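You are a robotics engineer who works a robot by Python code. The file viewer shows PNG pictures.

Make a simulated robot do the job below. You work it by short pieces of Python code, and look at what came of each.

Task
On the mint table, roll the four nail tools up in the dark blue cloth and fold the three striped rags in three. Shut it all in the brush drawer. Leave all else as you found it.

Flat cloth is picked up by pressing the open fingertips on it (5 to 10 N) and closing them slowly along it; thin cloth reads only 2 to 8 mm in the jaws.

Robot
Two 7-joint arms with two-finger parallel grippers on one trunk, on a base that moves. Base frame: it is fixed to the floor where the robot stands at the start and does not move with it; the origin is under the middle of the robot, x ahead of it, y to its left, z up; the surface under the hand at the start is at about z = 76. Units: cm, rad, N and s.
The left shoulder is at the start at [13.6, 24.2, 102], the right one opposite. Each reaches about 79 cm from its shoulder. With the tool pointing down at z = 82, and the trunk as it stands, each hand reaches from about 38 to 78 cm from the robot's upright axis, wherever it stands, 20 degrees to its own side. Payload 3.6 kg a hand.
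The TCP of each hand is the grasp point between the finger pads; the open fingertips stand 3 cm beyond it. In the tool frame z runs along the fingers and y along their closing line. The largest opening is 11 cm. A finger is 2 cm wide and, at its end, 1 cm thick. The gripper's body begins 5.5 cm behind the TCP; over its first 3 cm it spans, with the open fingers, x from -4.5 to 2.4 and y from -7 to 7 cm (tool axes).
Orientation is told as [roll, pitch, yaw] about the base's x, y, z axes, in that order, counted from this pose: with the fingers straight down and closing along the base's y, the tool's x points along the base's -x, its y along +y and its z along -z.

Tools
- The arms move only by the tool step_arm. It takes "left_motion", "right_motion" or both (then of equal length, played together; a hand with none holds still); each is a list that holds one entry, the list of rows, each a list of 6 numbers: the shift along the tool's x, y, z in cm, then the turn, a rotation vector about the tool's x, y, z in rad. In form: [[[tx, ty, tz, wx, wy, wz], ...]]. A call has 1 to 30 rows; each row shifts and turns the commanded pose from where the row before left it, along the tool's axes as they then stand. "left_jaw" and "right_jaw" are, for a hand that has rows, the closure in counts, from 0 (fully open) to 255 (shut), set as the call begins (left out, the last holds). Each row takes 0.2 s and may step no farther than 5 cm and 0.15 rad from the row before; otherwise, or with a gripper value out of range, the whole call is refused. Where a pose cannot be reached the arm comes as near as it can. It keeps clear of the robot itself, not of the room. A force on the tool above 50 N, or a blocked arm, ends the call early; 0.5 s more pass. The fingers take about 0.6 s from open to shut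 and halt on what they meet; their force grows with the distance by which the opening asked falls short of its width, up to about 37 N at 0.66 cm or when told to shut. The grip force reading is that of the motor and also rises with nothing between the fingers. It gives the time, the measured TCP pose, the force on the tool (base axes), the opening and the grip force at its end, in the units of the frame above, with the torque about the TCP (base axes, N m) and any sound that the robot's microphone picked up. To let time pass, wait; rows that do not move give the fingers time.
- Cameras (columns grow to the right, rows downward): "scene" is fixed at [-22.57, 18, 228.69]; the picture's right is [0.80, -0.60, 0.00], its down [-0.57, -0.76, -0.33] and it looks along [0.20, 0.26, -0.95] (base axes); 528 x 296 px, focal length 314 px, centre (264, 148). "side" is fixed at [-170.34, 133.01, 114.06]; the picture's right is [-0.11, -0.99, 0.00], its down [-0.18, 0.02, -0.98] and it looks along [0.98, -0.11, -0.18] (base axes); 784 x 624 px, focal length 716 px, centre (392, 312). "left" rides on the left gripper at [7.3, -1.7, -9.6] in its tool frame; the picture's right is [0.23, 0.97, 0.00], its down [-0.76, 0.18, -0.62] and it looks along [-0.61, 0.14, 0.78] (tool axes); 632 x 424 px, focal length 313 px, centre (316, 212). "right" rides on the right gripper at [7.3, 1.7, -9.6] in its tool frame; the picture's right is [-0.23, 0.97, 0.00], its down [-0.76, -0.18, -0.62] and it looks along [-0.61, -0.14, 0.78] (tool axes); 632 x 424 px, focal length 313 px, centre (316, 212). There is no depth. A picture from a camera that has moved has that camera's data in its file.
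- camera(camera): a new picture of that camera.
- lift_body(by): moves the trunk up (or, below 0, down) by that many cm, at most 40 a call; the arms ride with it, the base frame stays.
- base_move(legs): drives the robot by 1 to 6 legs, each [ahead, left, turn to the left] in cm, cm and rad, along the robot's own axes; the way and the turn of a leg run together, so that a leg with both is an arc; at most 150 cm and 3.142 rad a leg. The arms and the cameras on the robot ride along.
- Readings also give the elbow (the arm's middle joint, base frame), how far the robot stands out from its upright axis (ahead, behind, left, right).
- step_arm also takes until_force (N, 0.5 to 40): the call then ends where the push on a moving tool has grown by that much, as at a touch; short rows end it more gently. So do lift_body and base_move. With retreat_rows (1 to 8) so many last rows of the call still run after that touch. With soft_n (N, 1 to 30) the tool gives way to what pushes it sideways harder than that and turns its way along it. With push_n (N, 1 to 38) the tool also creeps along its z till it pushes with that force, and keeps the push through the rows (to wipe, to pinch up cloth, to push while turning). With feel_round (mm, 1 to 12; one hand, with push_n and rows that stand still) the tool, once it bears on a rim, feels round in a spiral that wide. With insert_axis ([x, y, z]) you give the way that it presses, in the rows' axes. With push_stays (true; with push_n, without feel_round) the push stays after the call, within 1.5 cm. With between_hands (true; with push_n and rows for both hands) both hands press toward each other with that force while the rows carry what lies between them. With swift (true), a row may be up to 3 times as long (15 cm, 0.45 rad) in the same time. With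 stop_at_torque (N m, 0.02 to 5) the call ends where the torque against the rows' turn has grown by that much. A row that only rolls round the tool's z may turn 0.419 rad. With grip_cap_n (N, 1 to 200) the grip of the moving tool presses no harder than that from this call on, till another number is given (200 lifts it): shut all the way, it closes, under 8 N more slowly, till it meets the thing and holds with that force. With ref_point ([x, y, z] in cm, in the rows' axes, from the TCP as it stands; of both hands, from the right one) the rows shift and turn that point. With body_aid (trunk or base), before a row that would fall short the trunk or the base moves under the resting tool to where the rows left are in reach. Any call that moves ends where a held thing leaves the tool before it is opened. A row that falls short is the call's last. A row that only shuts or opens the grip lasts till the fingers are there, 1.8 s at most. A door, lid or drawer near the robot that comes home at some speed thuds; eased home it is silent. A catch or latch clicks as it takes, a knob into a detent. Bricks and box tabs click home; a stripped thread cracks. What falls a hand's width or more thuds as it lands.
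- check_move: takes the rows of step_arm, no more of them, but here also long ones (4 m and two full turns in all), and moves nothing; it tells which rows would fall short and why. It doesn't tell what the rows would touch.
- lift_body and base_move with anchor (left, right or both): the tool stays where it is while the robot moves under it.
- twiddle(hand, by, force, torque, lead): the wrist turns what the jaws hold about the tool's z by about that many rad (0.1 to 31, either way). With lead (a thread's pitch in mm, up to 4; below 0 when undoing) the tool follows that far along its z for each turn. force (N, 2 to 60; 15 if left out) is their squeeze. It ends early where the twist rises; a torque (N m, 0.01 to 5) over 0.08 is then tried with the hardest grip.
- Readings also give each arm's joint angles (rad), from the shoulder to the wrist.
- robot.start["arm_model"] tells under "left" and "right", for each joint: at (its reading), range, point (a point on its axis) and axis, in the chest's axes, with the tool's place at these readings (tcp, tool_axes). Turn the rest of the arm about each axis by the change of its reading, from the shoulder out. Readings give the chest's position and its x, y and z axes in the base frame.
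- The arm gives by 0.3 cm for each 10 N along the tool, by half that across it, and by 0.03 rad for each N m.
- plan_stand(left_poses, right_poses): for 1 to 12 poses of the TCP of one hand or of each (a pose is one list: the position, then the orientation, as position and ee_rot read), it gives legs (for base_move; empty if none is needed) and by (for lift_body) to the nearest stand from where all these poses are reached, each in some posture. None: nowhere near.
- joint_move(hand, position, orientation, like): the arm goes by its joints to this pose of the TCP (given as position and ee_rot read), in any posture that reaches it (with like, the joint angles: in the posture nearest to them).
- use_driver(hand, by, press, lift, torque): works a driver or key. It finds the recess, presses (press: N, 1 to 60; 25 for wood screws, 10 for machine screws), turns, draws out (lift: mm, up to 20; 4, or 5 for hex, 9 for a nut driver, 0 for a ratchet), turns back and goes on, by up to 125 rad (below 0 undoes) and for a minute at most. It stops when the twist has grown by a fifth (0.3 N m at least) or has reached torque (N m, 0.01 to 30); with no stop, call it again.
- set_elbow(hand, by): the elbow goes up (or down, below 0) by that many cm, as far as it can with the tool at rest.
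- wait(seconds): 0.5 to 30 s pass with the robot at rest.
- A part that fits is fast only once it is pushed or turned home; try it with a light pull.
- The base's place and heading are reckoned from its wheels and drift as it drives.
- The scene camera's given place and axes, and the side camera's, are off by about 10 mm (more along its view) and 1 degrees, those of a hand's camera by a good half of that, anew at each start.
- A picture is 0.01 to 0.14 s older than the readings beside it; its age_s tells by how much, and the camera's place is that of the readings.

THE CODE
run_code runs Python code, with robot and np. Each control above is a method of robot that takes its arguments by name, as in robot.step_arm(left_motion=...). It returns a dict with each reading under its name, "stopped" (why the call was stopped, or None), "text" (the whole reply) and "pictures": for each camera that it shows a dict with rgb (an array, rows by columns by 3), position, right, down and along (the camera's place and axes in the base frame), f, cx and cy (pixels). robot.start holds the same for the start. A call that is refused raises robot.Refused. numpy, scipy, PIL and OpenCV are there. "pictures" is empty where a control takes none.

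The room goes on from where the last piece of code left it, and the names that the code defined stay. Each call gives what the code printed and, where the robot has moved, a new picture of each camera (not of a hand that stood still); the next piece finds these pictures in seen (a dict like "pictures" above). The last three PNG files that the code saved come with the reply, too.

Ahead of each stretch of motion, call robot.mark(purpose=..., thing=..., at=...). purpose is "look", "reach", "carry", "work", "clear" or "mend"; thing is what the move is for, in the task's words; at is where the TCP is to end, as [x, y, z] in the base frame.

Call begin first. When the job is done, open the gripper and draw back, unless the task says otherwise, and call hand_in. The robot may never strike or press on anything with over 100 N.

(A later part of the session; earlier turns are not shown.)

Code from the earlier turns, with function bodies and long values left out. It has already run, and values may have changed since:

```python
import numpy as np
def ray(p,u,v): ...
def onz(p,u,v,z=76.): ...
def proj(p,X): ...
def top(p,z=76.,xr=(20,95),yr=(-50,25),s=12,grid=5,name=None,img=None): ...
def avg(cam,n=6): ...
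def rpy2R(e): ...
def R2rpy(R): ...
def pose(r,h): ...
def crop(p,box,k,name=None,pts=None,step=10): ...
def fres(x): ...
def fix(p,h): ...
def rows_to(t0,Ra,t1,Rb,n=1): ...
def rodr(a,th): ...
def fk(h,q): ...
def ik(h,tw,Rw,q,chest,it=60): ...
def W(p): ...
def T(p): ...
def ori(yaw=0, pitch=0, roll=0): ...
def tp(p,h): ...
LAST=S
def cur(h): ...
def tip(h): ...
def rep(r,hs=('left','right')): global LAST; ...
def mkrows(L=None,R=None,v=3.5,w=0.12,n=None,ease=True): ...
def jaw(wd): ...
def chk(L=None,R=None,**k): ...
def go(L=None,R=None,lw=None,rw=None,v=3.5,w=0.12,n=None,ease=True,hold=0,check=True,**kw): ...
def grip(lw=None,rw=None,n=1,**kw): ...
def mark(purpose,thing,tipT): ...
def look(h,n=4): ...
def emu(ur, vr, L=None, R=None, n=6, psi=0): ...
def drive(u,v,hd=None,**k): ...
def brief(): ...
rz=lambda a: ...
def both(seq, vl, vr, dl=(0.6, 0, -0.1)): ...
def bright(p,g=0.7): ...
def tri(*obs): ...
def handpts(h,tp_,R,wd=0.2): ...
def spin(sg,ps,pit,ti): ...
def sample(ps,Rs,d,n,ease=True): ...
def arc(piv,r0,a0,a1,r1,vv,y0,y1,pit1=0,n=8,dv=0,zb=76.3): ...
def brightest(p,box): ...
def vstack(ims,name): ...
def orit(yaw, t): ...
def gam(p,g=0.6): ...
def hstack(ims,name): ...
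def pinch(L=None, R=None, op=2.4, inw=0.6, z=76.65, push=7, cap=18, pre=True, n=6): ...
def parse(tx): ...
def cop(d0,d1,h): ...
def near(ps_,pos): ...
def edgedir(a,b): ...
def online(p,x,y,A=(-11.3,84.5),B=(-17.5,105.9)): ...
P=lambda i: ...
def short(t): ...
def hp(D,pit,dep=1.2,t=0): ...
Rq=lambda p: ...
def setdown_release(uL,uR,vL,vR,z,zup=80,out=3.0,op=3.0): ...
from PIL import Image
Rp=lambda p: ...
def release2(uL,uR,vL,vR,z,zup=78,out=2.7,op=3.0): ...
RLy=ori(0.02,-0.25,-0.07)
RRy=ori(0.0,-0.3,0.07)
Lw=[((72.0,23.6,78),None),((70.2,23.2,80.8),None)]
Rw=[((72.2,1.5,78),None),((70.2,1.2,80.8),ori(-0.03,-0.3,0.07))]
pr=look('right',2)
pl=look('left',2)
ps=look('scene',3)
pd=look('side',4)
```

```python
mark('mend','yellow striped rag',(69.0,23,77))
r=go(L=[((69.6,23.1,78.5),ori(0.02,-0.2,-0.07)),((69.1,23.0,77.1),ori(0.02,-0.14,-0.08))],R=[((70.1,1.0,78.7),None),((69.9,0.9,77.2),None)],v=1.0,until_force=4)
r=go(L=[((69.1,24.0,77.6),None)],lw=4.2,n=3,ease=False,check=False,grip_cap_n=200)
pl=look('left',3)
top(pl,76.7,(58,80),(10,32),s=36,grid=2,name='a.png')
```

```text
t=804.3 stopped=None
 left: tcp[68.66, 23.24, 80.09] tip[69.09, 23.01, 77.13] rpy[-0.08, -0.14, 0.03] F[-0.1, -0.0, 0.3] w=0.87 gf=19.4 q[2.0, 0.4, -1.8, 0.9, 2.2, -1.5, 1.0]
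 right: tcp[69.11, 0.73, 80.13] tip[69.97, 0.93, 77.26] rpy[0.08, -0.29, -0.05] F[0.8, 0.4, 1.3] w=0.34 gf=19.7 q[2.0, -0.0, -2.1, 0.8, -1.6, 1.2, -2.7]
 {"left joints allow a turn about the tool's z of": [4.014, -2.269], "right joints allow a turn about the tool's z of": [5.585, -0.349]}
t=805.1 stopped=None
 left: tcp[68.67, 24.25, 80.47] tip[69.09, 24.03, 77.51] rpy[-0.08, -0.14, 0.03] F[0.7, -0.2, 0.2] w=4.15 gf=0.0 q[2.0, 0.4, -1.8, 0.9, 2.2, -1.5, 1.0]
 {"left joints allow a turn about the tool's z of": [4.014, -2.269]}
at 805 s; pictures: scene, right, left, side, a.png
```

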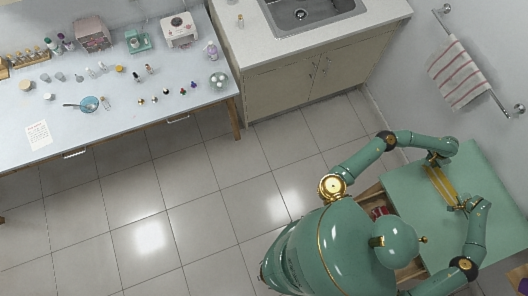

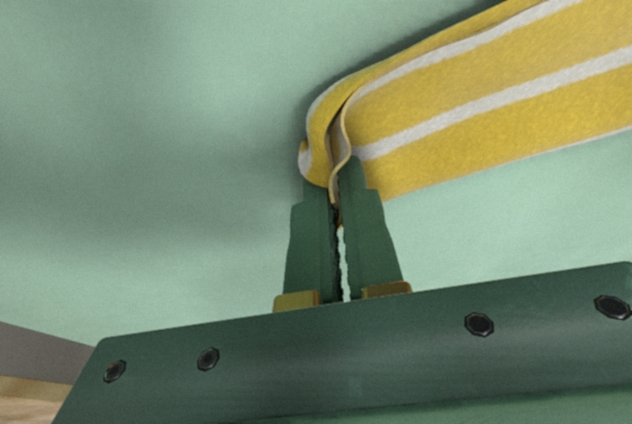

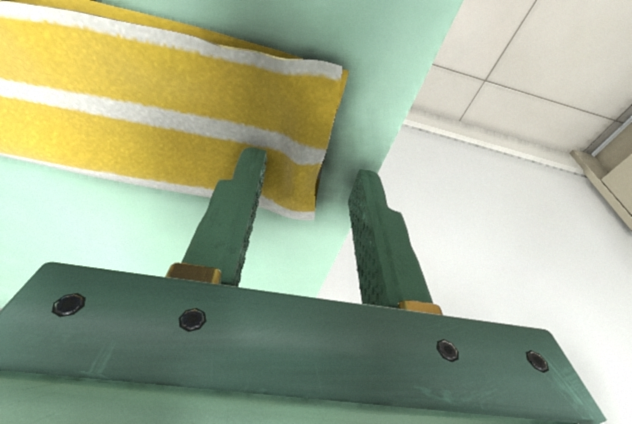

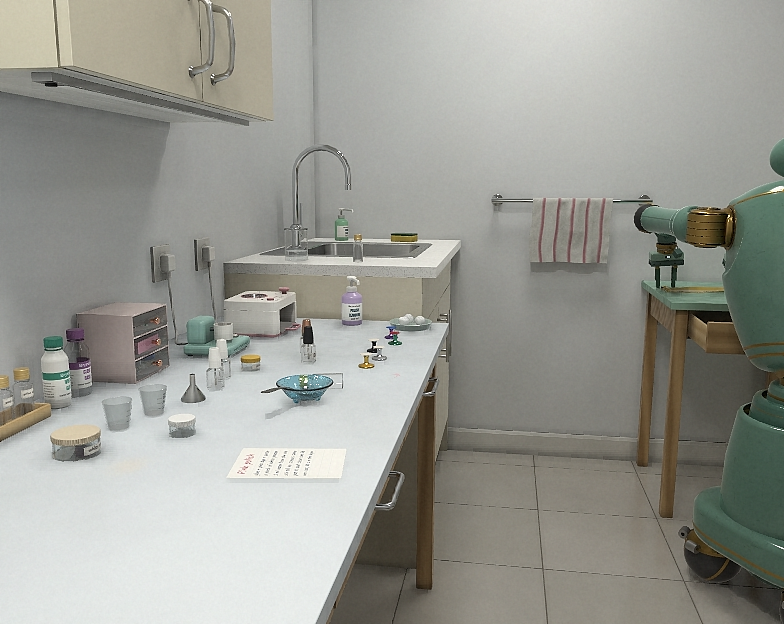

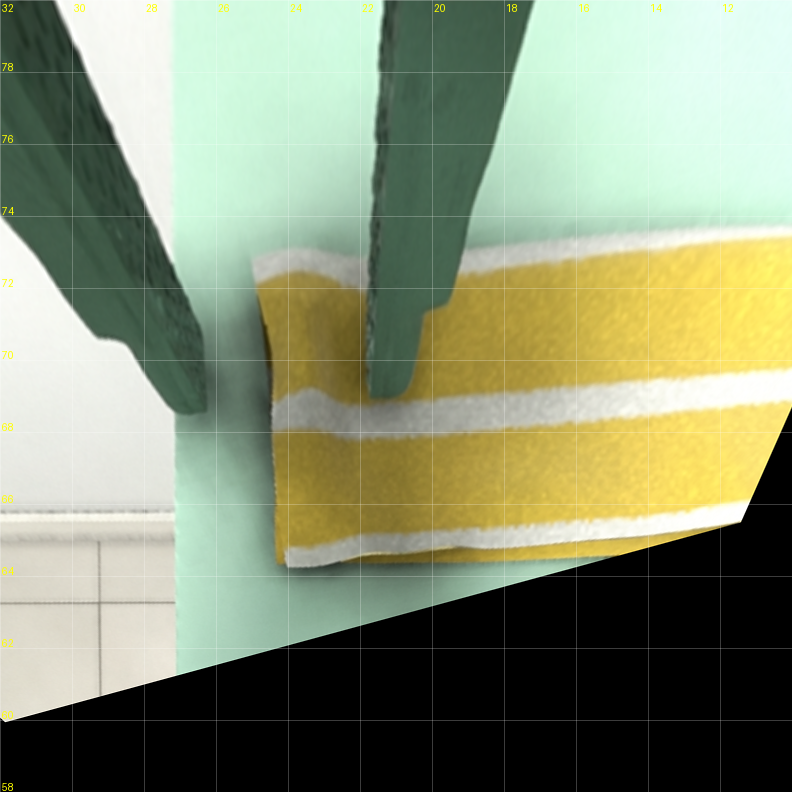

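```python
RLy=ori(0.02,-0.1,-0.08)
r=pinch(L=((68.7,23.2),RLy,(0.03,-1)),op=4.2,inw=1.8,z=76.8,push=8,cap=20,pre=False)
pl=look('left',2)
Image.fromarray(pl['rgb']).save('b.png')
```

```text
t=805.8 stopped=None
 left: tcp[68.38, 23.43, 79.82] tip[68.68, 23.19, 76.85] rpy[-0.08, -0.1, 0.03] F[0.6, -0.0, 0.4] w=4.15 gf=0.0 q[1.9, 0.4, -1.8, 0.9, 2.2, -1.5, 1.0]
 {"left joints allow a turn about the tool's z of": [4.014, -2.269]}
t=806.5 stopped=None
 left: tcp[68.44, 23.38, 79.58] tip[68.75, 23.16, 76.6] rpy[-0.08, -0.1, 0.03] F[-0.3, 2.0, 8.4] w=4.19 gf=0.6 q[1.9, 0.4, -1.8, 0.9, 2.2, -1.5, 1.0]
 {'left_mean force': [0.37, 0.91, 3.89], 'right_mean force': [0.77, 0.07, 1.07], "left joints allow a turn about the tool's z of": [4.014, -2.269]}
t=808.5 stopped=None
 left: tcp[68.52, 21.52, 79.56] tip[68.83, 21.27, 76.59] rpy[-0.08, -0.1, 0.03] F[-0.2, 1.1, 7.9] w=0.9 gf=17.2 q[1.9, 0.3, -1.8, 0.8, 2.2, -1.5, 1.0]
 {'left_mean force': [0.14, 1.18, 7.73], 'right_mean force': [0.64, -0.03, 1.09], "left joints allow a turn about the tool's z of": [4.014, -2.269]}
at 809 s; pictures: scene, left, side, b.png
```

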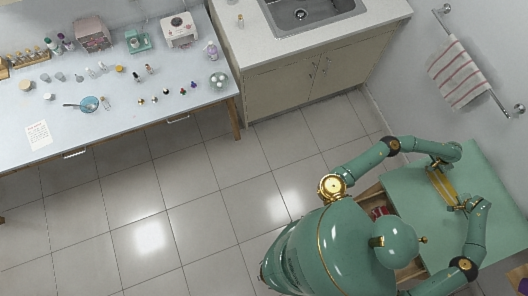

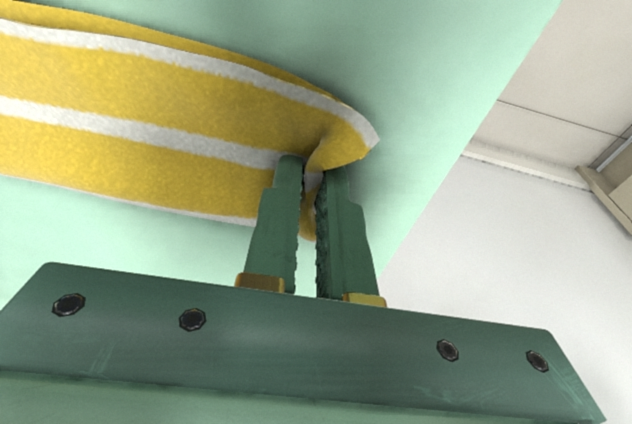

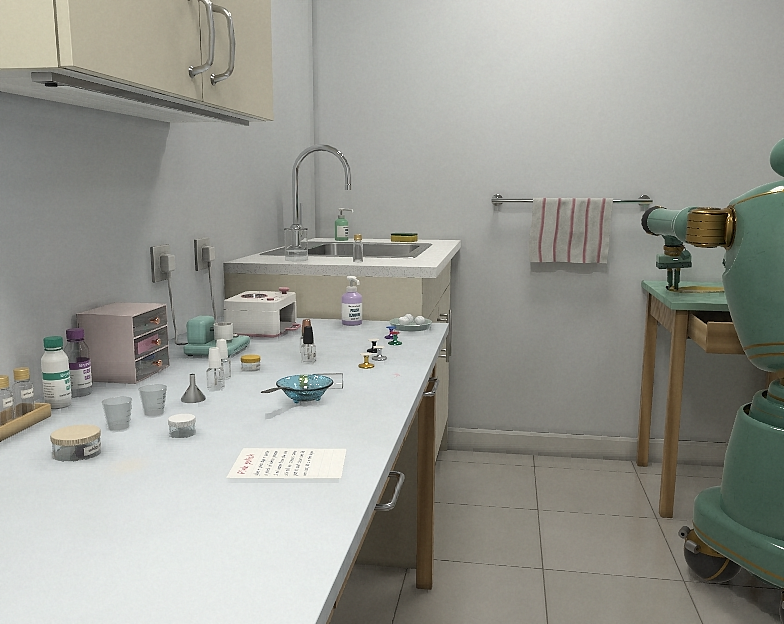

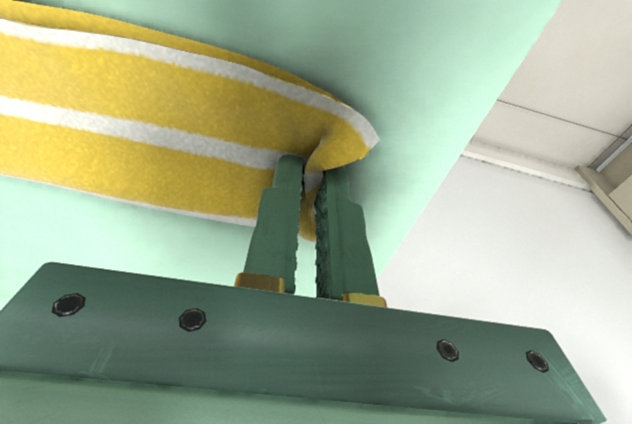

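```python
r=go(L=[((68.8,21.4,79.4),None)],R=[((69.8,0.9,79.4),None)],v=1.2)
pl=look('left',3)
pd=look('side',4); crop(pd,(640,255,740,310),10,'b.png')
```

```text
t=809.7 stopped=None
 left: tcp[68.49, 21.66, 81.96] tip[68.79, 21.42, 78.98] rpy[-0.08, -0.1, 0.03] F[0.7, -0.3, 0.2] w=0.68 gf=20.1 q[2.0, 0.3, -1.8, 0.9, 2.3, -1.6, 1.0]
 right: tcp[68.97, 0.7, 82.26] tip[69.83, 0.9, 79.39] rpy[0.08, -0.29, -0.05] F[0.7, 0.1, 0.2] w=0.34 gf=18.9 q[2.1, -0.0, -2.1, 0.8, -1.6, 1.3, -2.7]
 {"left joints allow a turn about the tool's z of": [4.014, -2.269], "right joints allow a turn about the tool's z of": [5.585, -0.349]}
at 812 s; pictures: scene, right, left, side, b.png
```

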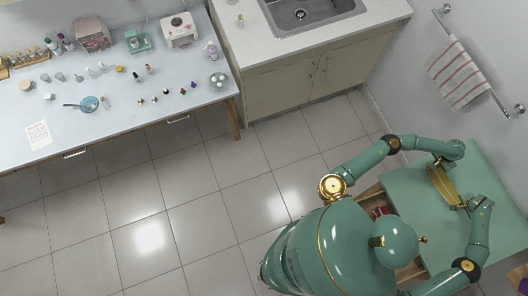

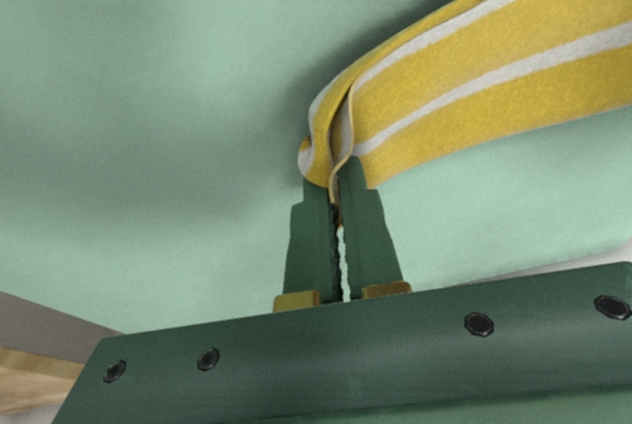

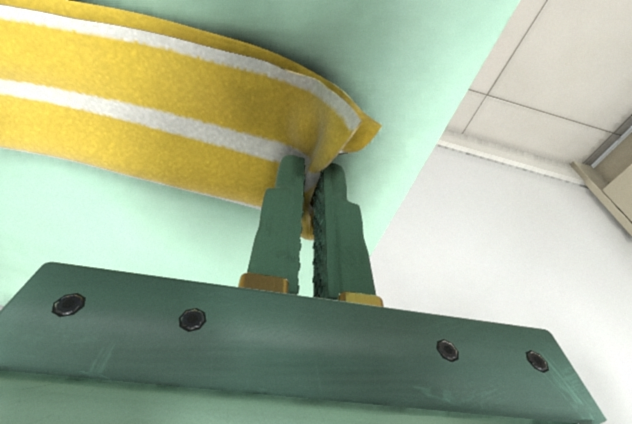

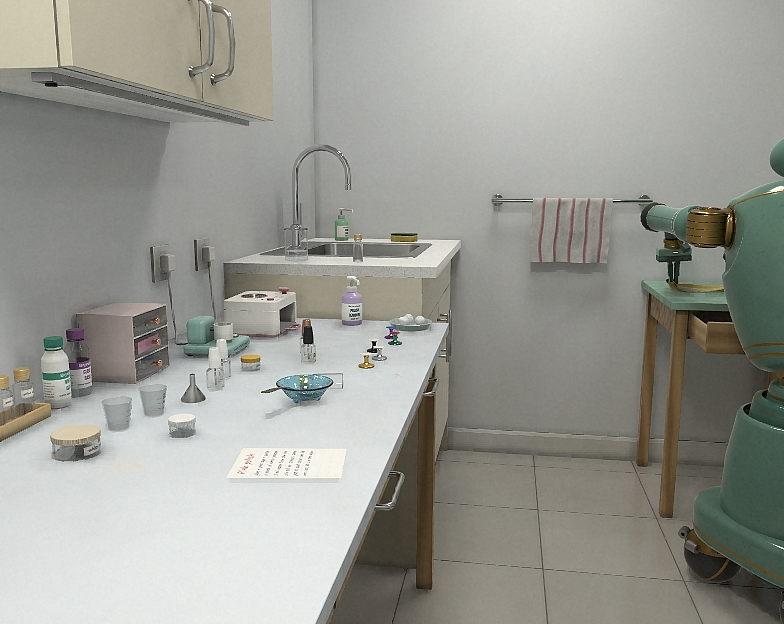

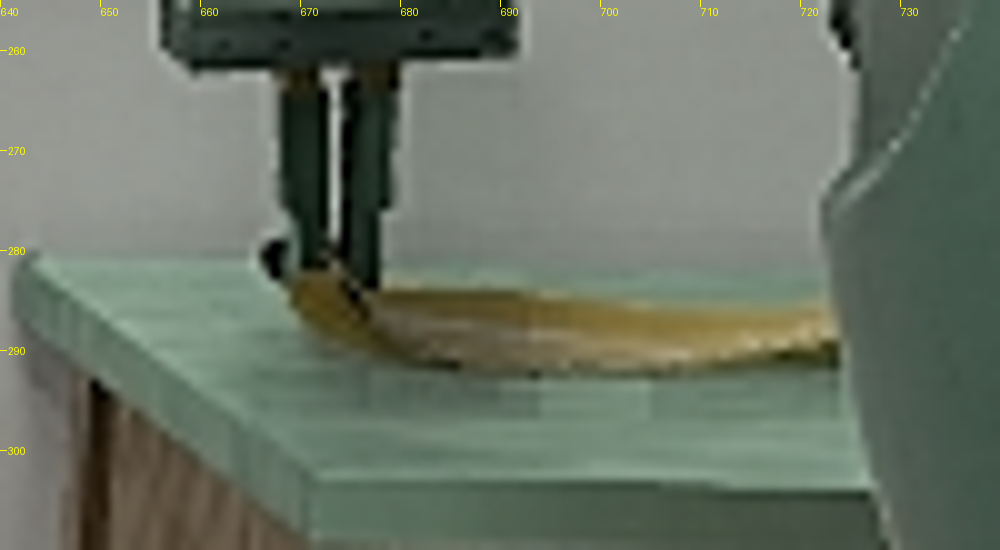

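```python
mark('carry','yellow striped rag',(38.4,11.1,67))
r=go(L=[((67.5,21.4,82),None),((60,18.6,83),ori(0.0,-0.08,-0.08))],R=[((68.2,0.3,82.2),None),((59.9,-2.7,83),ori(-0.06,-0.24,0.07))],v=2.2)
pl=look('left',2); pr=look('right',2)
pd=look('side',4); crop(pd,(640,250,740,310),10,'b.png')
```

```text
t=813.5 stopped=None
 left: tcp[59.81, 18.9, 86.03] tip[60.05, 18.66, 83.05] rpy[-0.08, -0.08, 0.0] F[0.2, -0.1, 0.2] w=0.71 gf=19.8 q[2.1, 0.5, -1.9, 1.4, 2.3, -1.6, 1.3]
 right: tcp[59.14, -2.89, 85.82] tip[59.86, -2.67, 82.91] rpy[0.09, -0.23, -0.08] F[0.6, 0.6, 0.3] w=0.34 gf=18.2 q[2.3, 0.3, -2.1, 1.5, -1.7, 1.3, -2.3]
 {"left joints allow a turn about the tool's z of": [4.887, -2.094], "right joints allow a turn about the tool's z of": [5.76, -0.698]}
at 814 s; pictures: scene, right, left, side, b.png
```

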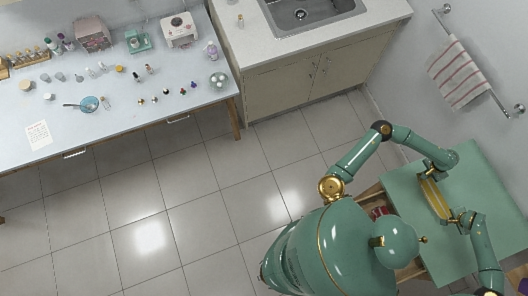

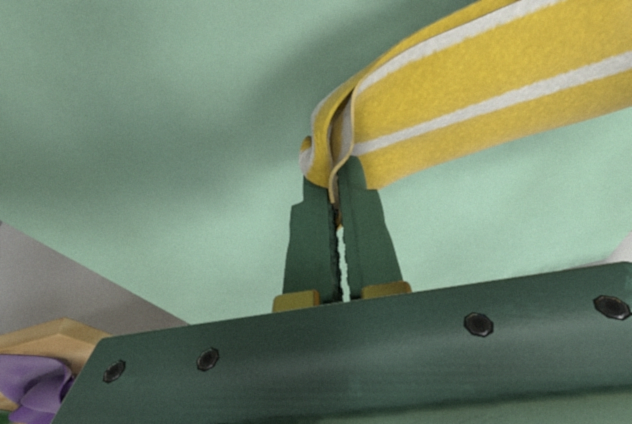

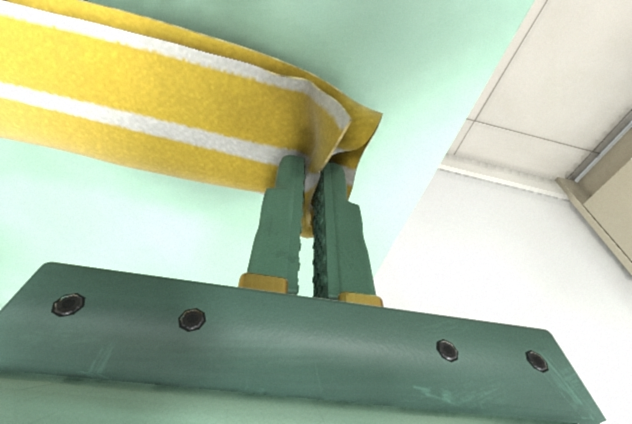

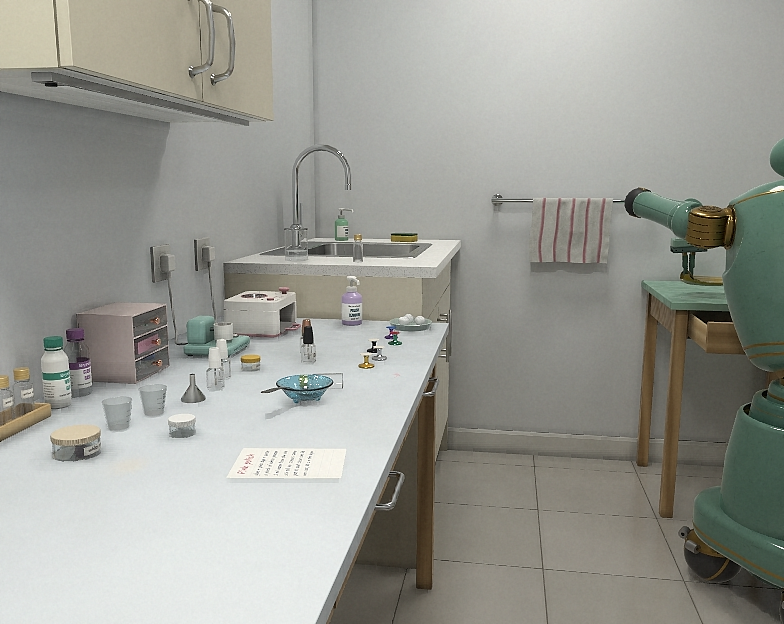

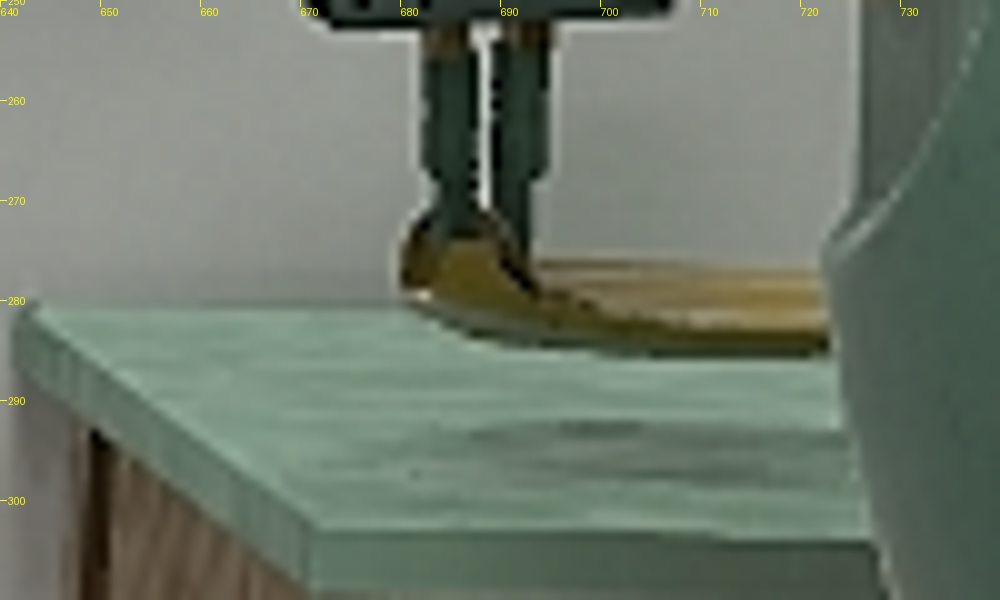

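```python
RLd=ori(0.0,-0.2,-0.08); RRd=ori(-0.05,-0.26,0.07)
Lw=[((48,14.6,82.6),ori(0.0,-0.07,-0.08)),((38.5,11.5,81.3),ori(0,-0.06,-0.08)),((37.0,11.1,77),ori(0,-0.08,-0.08)),((37.3,11.1,72.3),ori(0,-0.15,-0.08)),((38.5,11.1,70.0),RLd)]
Rw=[((47.7,-6.75,82.5),ori(-0.06,-0.17,0.07)),((38.2,-9.85,81.2),ori(-0.05,-0.11,0.07)),((36.6,-10.25,76.9),ori(-0.05,-0.13,0.07)),((36.9,-10.25,72.2),ori(-0.05,-0.21,0.07)),((38.0,-10.25,69.9),RRd)]
print(chk(Lw,Rw,v=2.3))
r=go(L=Lw,R=Rw,v=2.3)
pr=look('right',2); pl=look('left',2)
hstack([top(pl,67.3,(24,46),(-2,20),s=28,grid=2),top(pr,67.3,(24,46),(-20,2),s=28,grid=2)],'a.png')
```

```text
17 rows: every row is in reach
t=817.4 stopped=None
 left: tcp[37.81, 11.24, 72.98] tip[38.41, 11.01, 70.05] rpy[-0.08, -0.2, 0.02] F[0.3, -0.3, 0.1] w=0.71 gf=20.4 q[2.0, 0.4, -2.1, 2.3, 1.5, -1.3, 2.4]
 right: tcp[37.26, -10.41, 72.83] tip[38.03, -10.22, 69.94] rpy[0.08, -0.26, -0.07] F[0.5, 0.2, 0.3] w=0.34 gf=18.6 q[2.2, 0.5, -2.3, 2.4, -2.5, 1.2, -1.3]
 {"left joints allow a turn about the tool's z of": [5.585, -0.524], "right joints allow a turn about the tool's z of": [4.887, -1.92]}
at 818 s; pictures: scene, right, left, side, a.png
```

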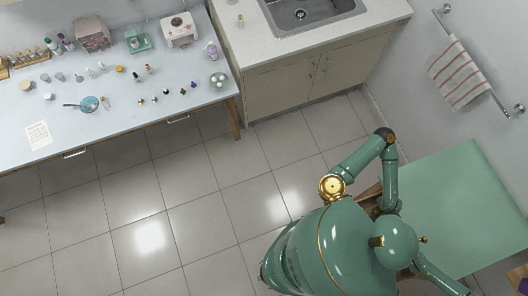

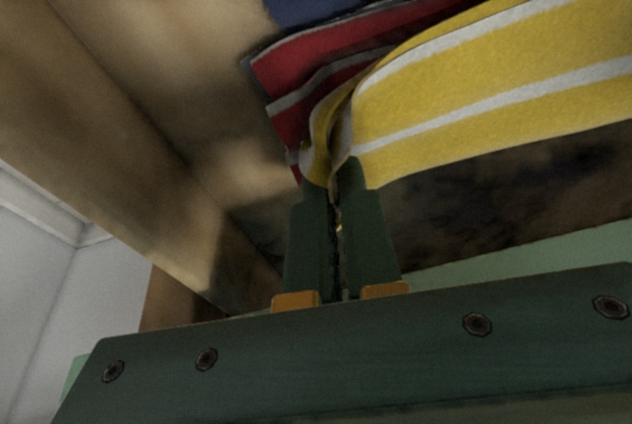

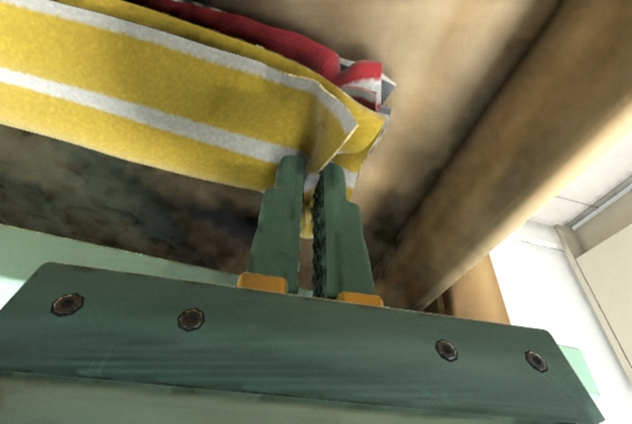

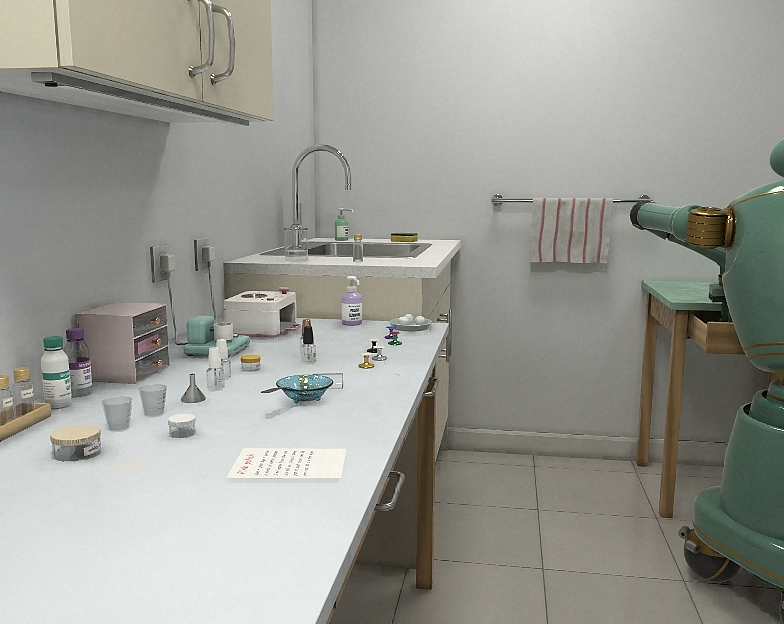

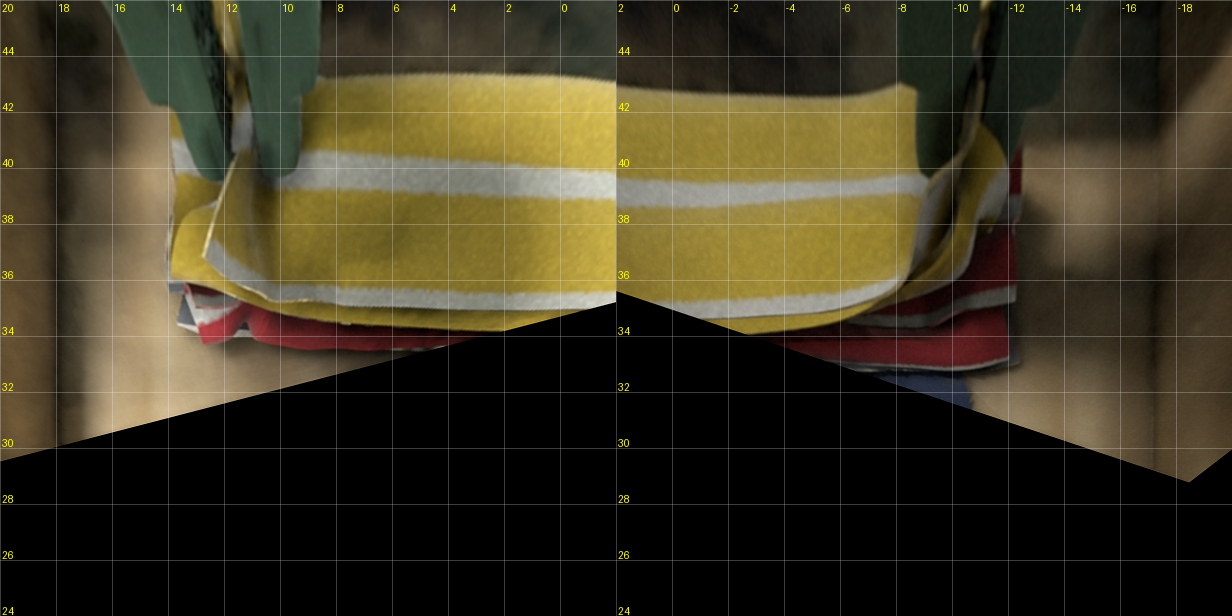

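```python
r=go(L=[((38.45,11.1,68.5),None),((38.8,11.1,66.5),None)],R=[((38.0,-10.3,68.4),None),((38.3,-10.3,66.4),None)],v=0.7,until_force=2.5)
pr=look('right',2); pl=look('left',2)
hstack([top(pl,67.0,(24,46),(-2,20),s=28,grid=2),top(pr,67.0,(24,46),(-20,2),s=28,grid=2)],'a.png')
```

```text
t=819.7 stopped=None
 left: tcp[38.23, 11.33, 69.46] tip[38.83, 11.1, 66.53] rpy[-0.08, -0.2, 0.02] F[0.4, 0.1, 1.7] w=0.71 gf=20.5 q[1.9, 0.4, -2.1, 2.2, 1.4, -1.3, 2.3]
 right: tcp[37.45, -10.49, 69.37] tip[38.23, -10.3, 66.48] rpy[0.08, -0.26, -0.07] F[0.3, 0.8, 2.6] w=0.34 gf=18.5 q[2.1, 0.5, -2.4, 2.3, -2.6, 1.2, -1.3]
 {"left joints allow a turn about the tool's z of": [5.585, -0.698], "right joints allow a turn about the tool's z of": [4.887, -1.92]}
at 822 s; pictures: scene, right, left, side, a.png
```

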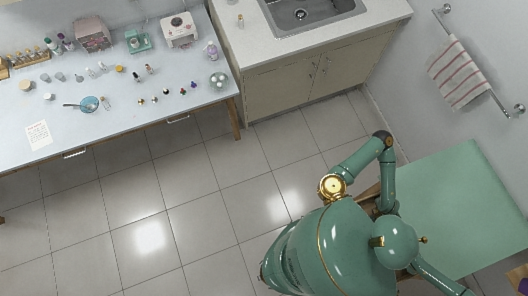

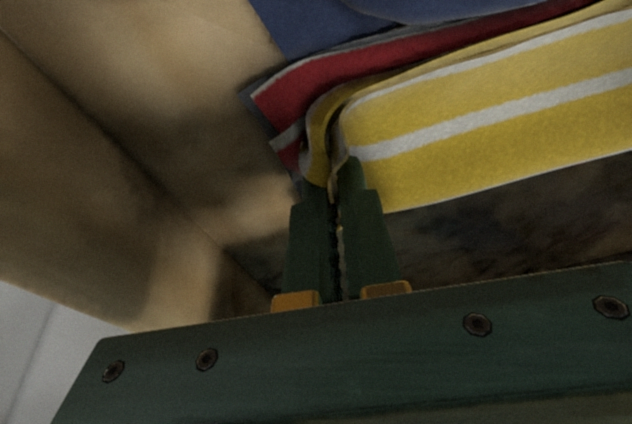

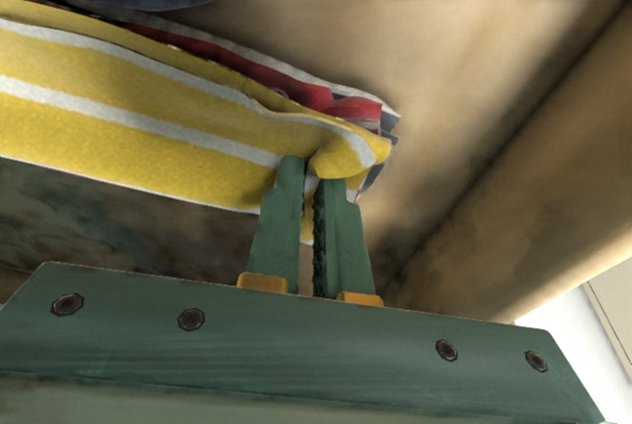

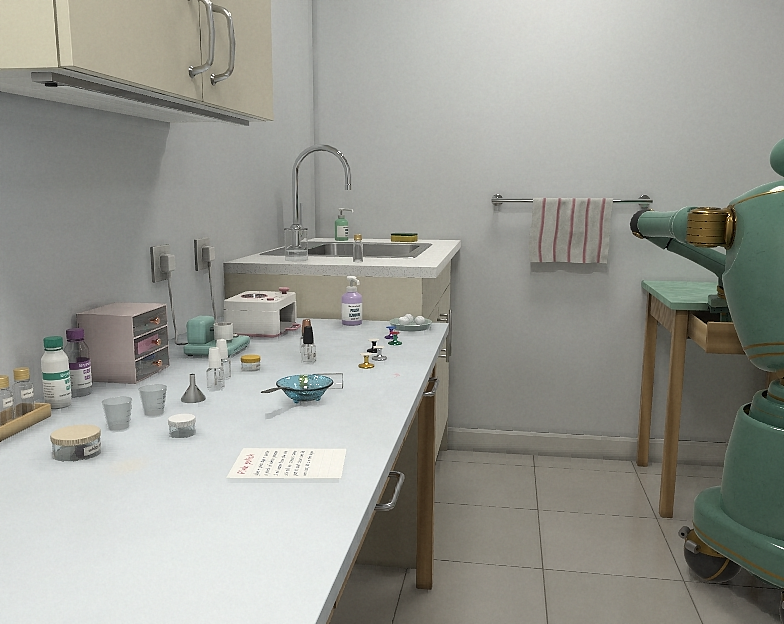

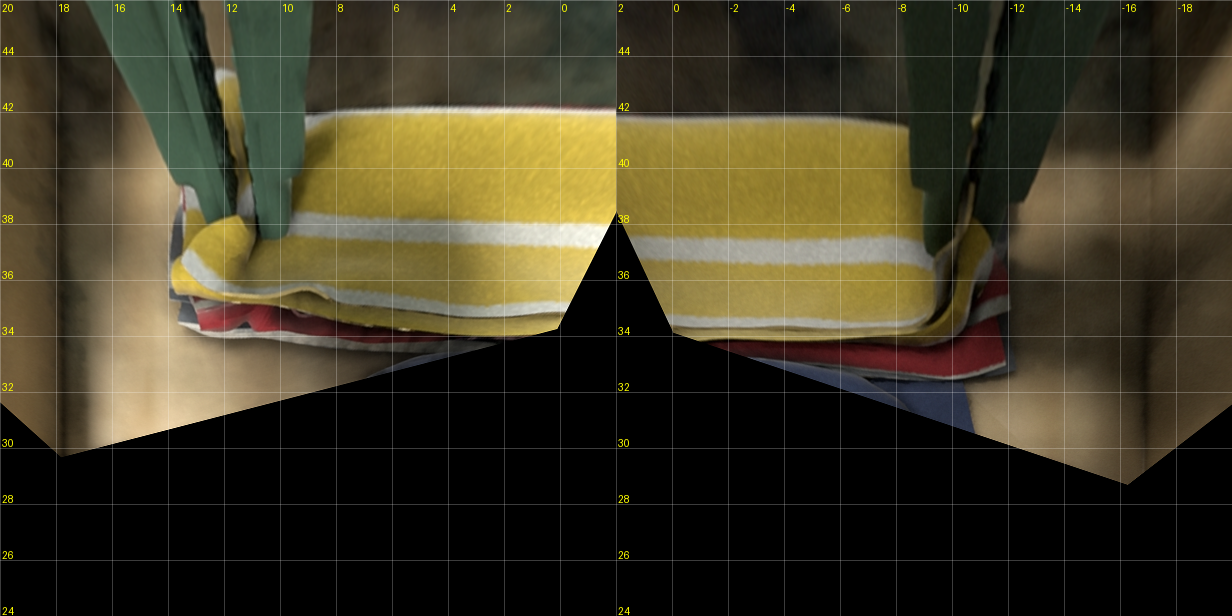

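```python
mark('clear','yellow striped rag',(37.5,14,78))
r=release2(38.8,38.25,11.1,-10.3,67.45,zup=78,out=2.0)
pr=look('right',2); pl=look('left',2)
hstack([top(pl,67.2,(24,46),(-6,20),s=26,grid=2),top(pr,67.2,(24,46),(-20,6),s=26,grid=2)],'a.png')
```

```text
t=822.5 stopped=None
 left: tcp[38.15, 12.65, 70.36] tip[38.74, 12.42, 67.43] rpy[-0.08, -0.2, 0.02] F[0.5, -0.2, 0.4] w=3.01 gf=0.0 q[2.0, 0.5, -2.1, 2.3, 1.4, -1.3, 2.3]
 right: tcp[37.46, -11.84, 70.19] tip[38.23, -11.64, 67.3] rpy[0.08, -0.25, -0.07] F[0.4, 0.3, 0.4] w=3.04 gf=0.0 q[2.1, 0.6, -2.4, 2.4, -2.6, 1.2, -1.4]
 {"left joints allow a turn about the tool's z of": [5.411, -0.698], "right joints allow a turn about the tool's z of": [4.887, -1.92]}
t=824.6 stopped=None
 left: tcp[37.35, 14.54, 81.0] tip[37.65, 14.32, 78.02] rpy[-0.07, -0.1, 0.0] F[-0.2, -0.1, -0.2] w=3.01 gf=0.1 q[2.3, 0.6, -2.0, 2.4, 1.9, -1.3, 2.1]
 right: tcp[36.92, -13.67, 81.01] tip[37.23, -13.46, 78.03] rpy[0.08, -0.1, -0.06] F[0.6, -0.3, 0.6] w=3.04 gf=0.0 q[2.3, 0.8, -2.1, 2.4, -2.0, 1.3, -1.8]
 {"left joints allow a turn about the tool's z of": [5.76, -1.047], "right joints allow a turn about the tool's z of": [5.585, -1.222]}
at 825 s; pictures: scene, right, left, side, a.png
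```

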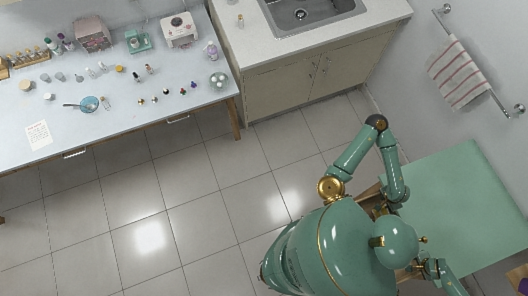

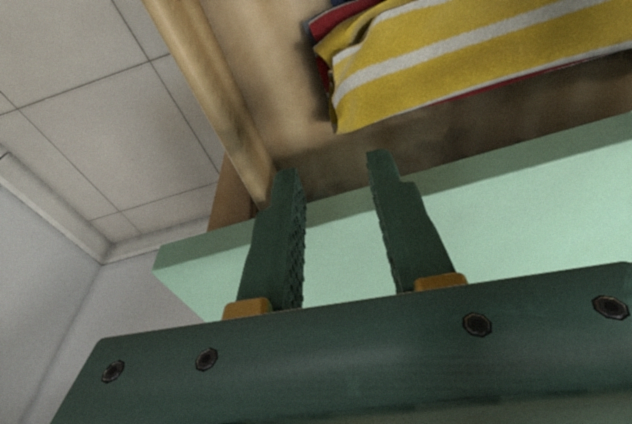

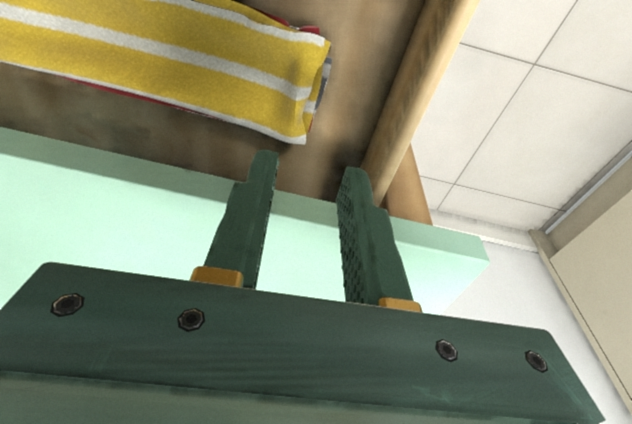

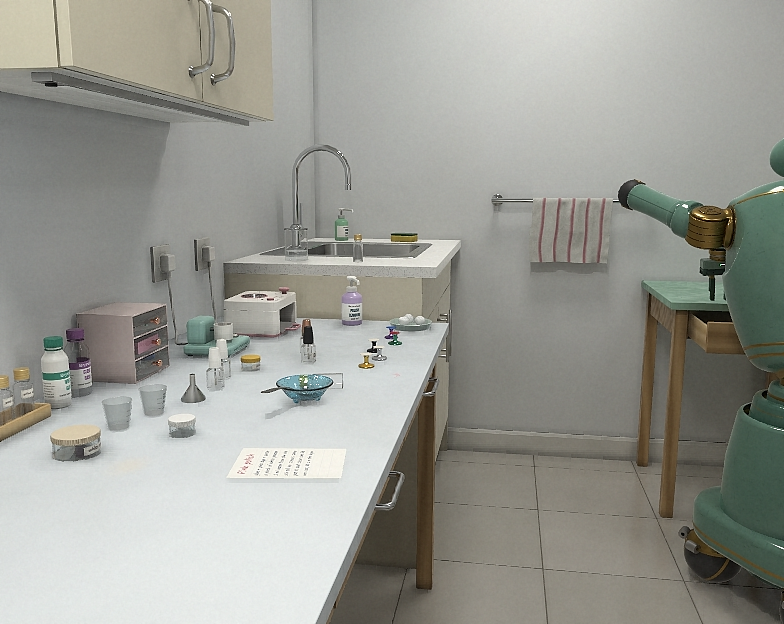

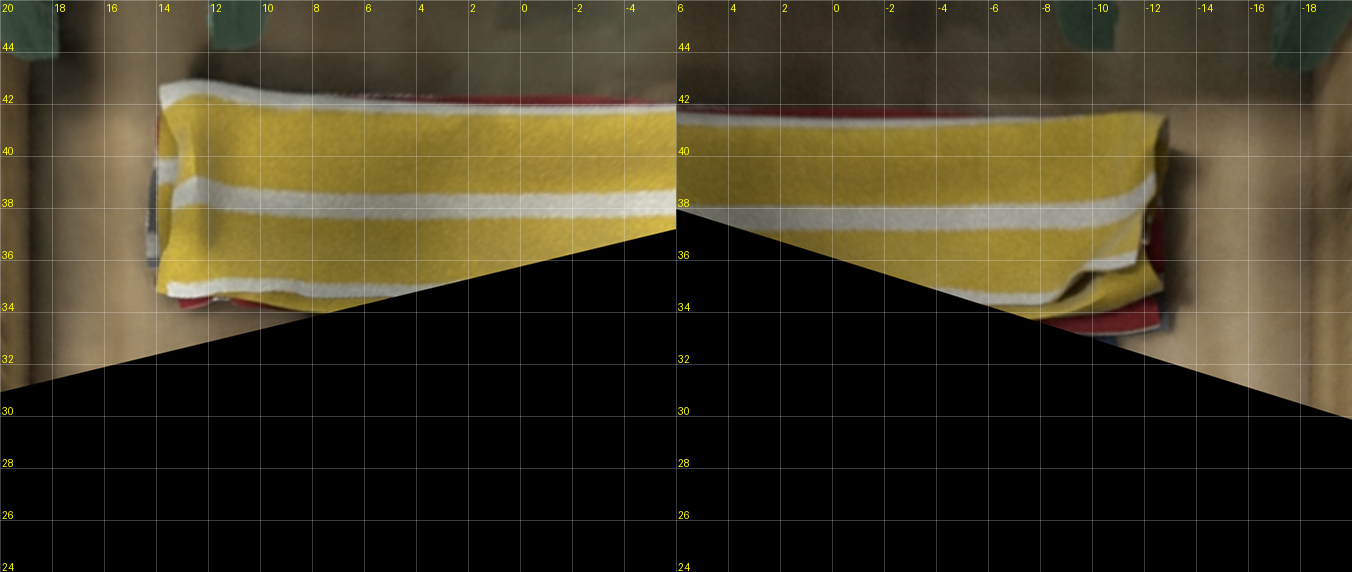

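```python
for ur in (-18,-20,-22):
    for v0 in (10.5,0.8):
        Lp=[((19.8,v0+1,75.5),ori(0,-0.3,0)),((20.0,v0,69.3),ori(0,-0.5,0)),((32,v0,69),ori(0,-0.72,0)),((44,v0,68.6),ori(0,-0.95,0))]
        print(ur,v0,emu(ur,2.9,L=Lp,n=7))
print(LAST['text'])
```

```text
-18 10.5 left hand would fall short: row 14 (row 14: the arm would meet the robot's body; short by 0.6 cm and 0.017 rad; another posture of the arm reaches the last pose; with body_aid the robot looks for a place from which the rows are in reach)
-18 0.8 left hand would fall short: row 7, 11, 12, 13, 14 (row 7: the arm would meet the robot's body; short by 0.7 cm and 0.017 rad; another posture of the arm reaches the last pose; with body_aid the robot looks for a place from which the rows are in reach)
-20 10.5 every row is in reach
-20 0.8 every row is in reach
-22 10.5 every row is in reach
-22 0.8 every row is in reach
t: 824.6
left_position: [39.88, 4.05, 81.0]
left_ee_rot: [-0.073, -0.097, -0.265]
left_force: [-0.2, 0.0, -0.2]
left_ft_torque: [0.01, -0.03, 0.03]
left_grip_width: 3.01
left_grip_force: 0.1
left_joint angles: [2.274, 0.606, -2.04, 2.368, 1.868, -1.325, 2.103]
left_elbow: [45.62, 31.8, 110.69]
right_position: [31.94, -23.02, 81.01]
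right_ee_rot: [0.075, -0.1, -0.326]
right_force: [0.5, -0.4, 0.6]
right_ft_torque: [0.06, 0.09, 0.0]
right_grip_width: 3.04
right_grip_force: 0.0
right_joint angles: [2.335, 0.794, -2.129, 2.447, -2.044, 1.325, -1.848]
right_elbow: [19.62, -48.7, 110.58]
left joints allow a turn about the tool's z of: [5.76, -1.047]
right joints allow a turn about the tool's z of: [5.585, -1.222]
trunk travel left (down, up): [-14.1, 62.2]
robot x, y, heading: [-3.02, 3.85, -0.272]
stands out: [46.0, 33.0, 47.0, 52.0]
chest position: [8.44, 0.76, 102.68]
chest axes: [[0.9114, -0.2519, -0.3256], [0.2664, 0.9639, 0.0], [0.3138, -0.0867, 0.9455]]
at 825 s; pictures: scene, side
```

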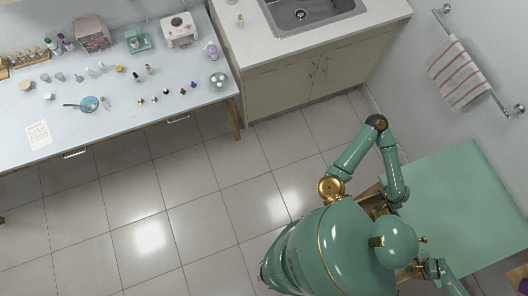

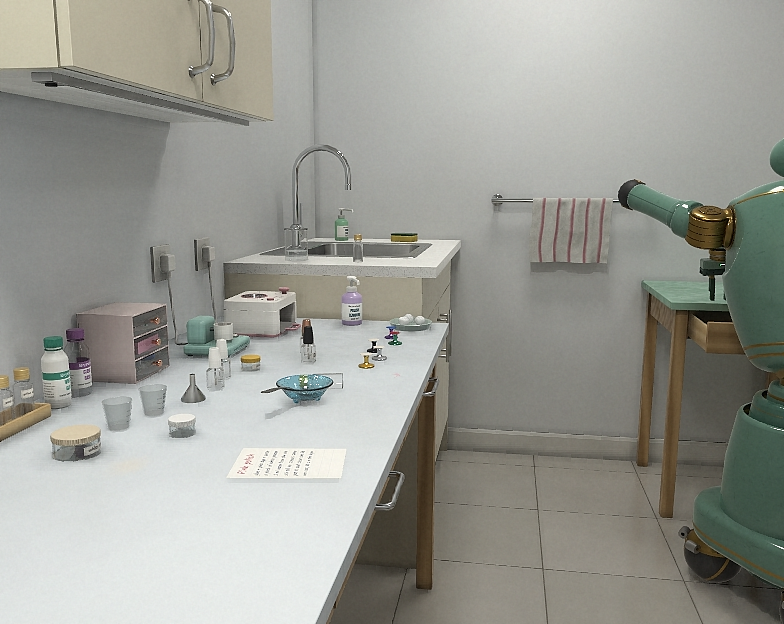

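```python
mark('reach','brush drawer',(20,10.5,69.3))
r=drive(-22,2.9)
pr=look('right',3); pl=look('left',3); ps=look('scene',4)
hstack([top(pl,67.0,(16,48),(-20,22),s=17,grid=2),top(pr,67.0,(16,48),(-22,20),s=17,grid=2)],'a.png')
crop(ps,(340,130,500,296),5,'b.png')
```

```text
t=826.3 stopped=None
 left: tcp[19.42, 14.65, 81.02] tip[19.72, 14.44, 78.04] rpy[-0.07, -0.1, 0.01] F[-0.1, 0.2, 0.2] w=3.01 gf=0.1 q[2.3, 0.6, -2.0, 2.4, 1.9, -1.3, 2.1]
 right: tcp[19.06, -13.54, 81.05] tip[19.37, -13.33, 78.07] rpy[0.07, -0.1, -0.05] F[-0.1, 0.6, 0.2] w=3.04 gf=0.1 q[2.3, 0.8, -2.1, 2.4, -2.0, 1.3, -1.8]
base [-21.62   2.42   0.  ] 0.005
at 826 s; pictures: scene, right, left, side, a.png, b.png
```

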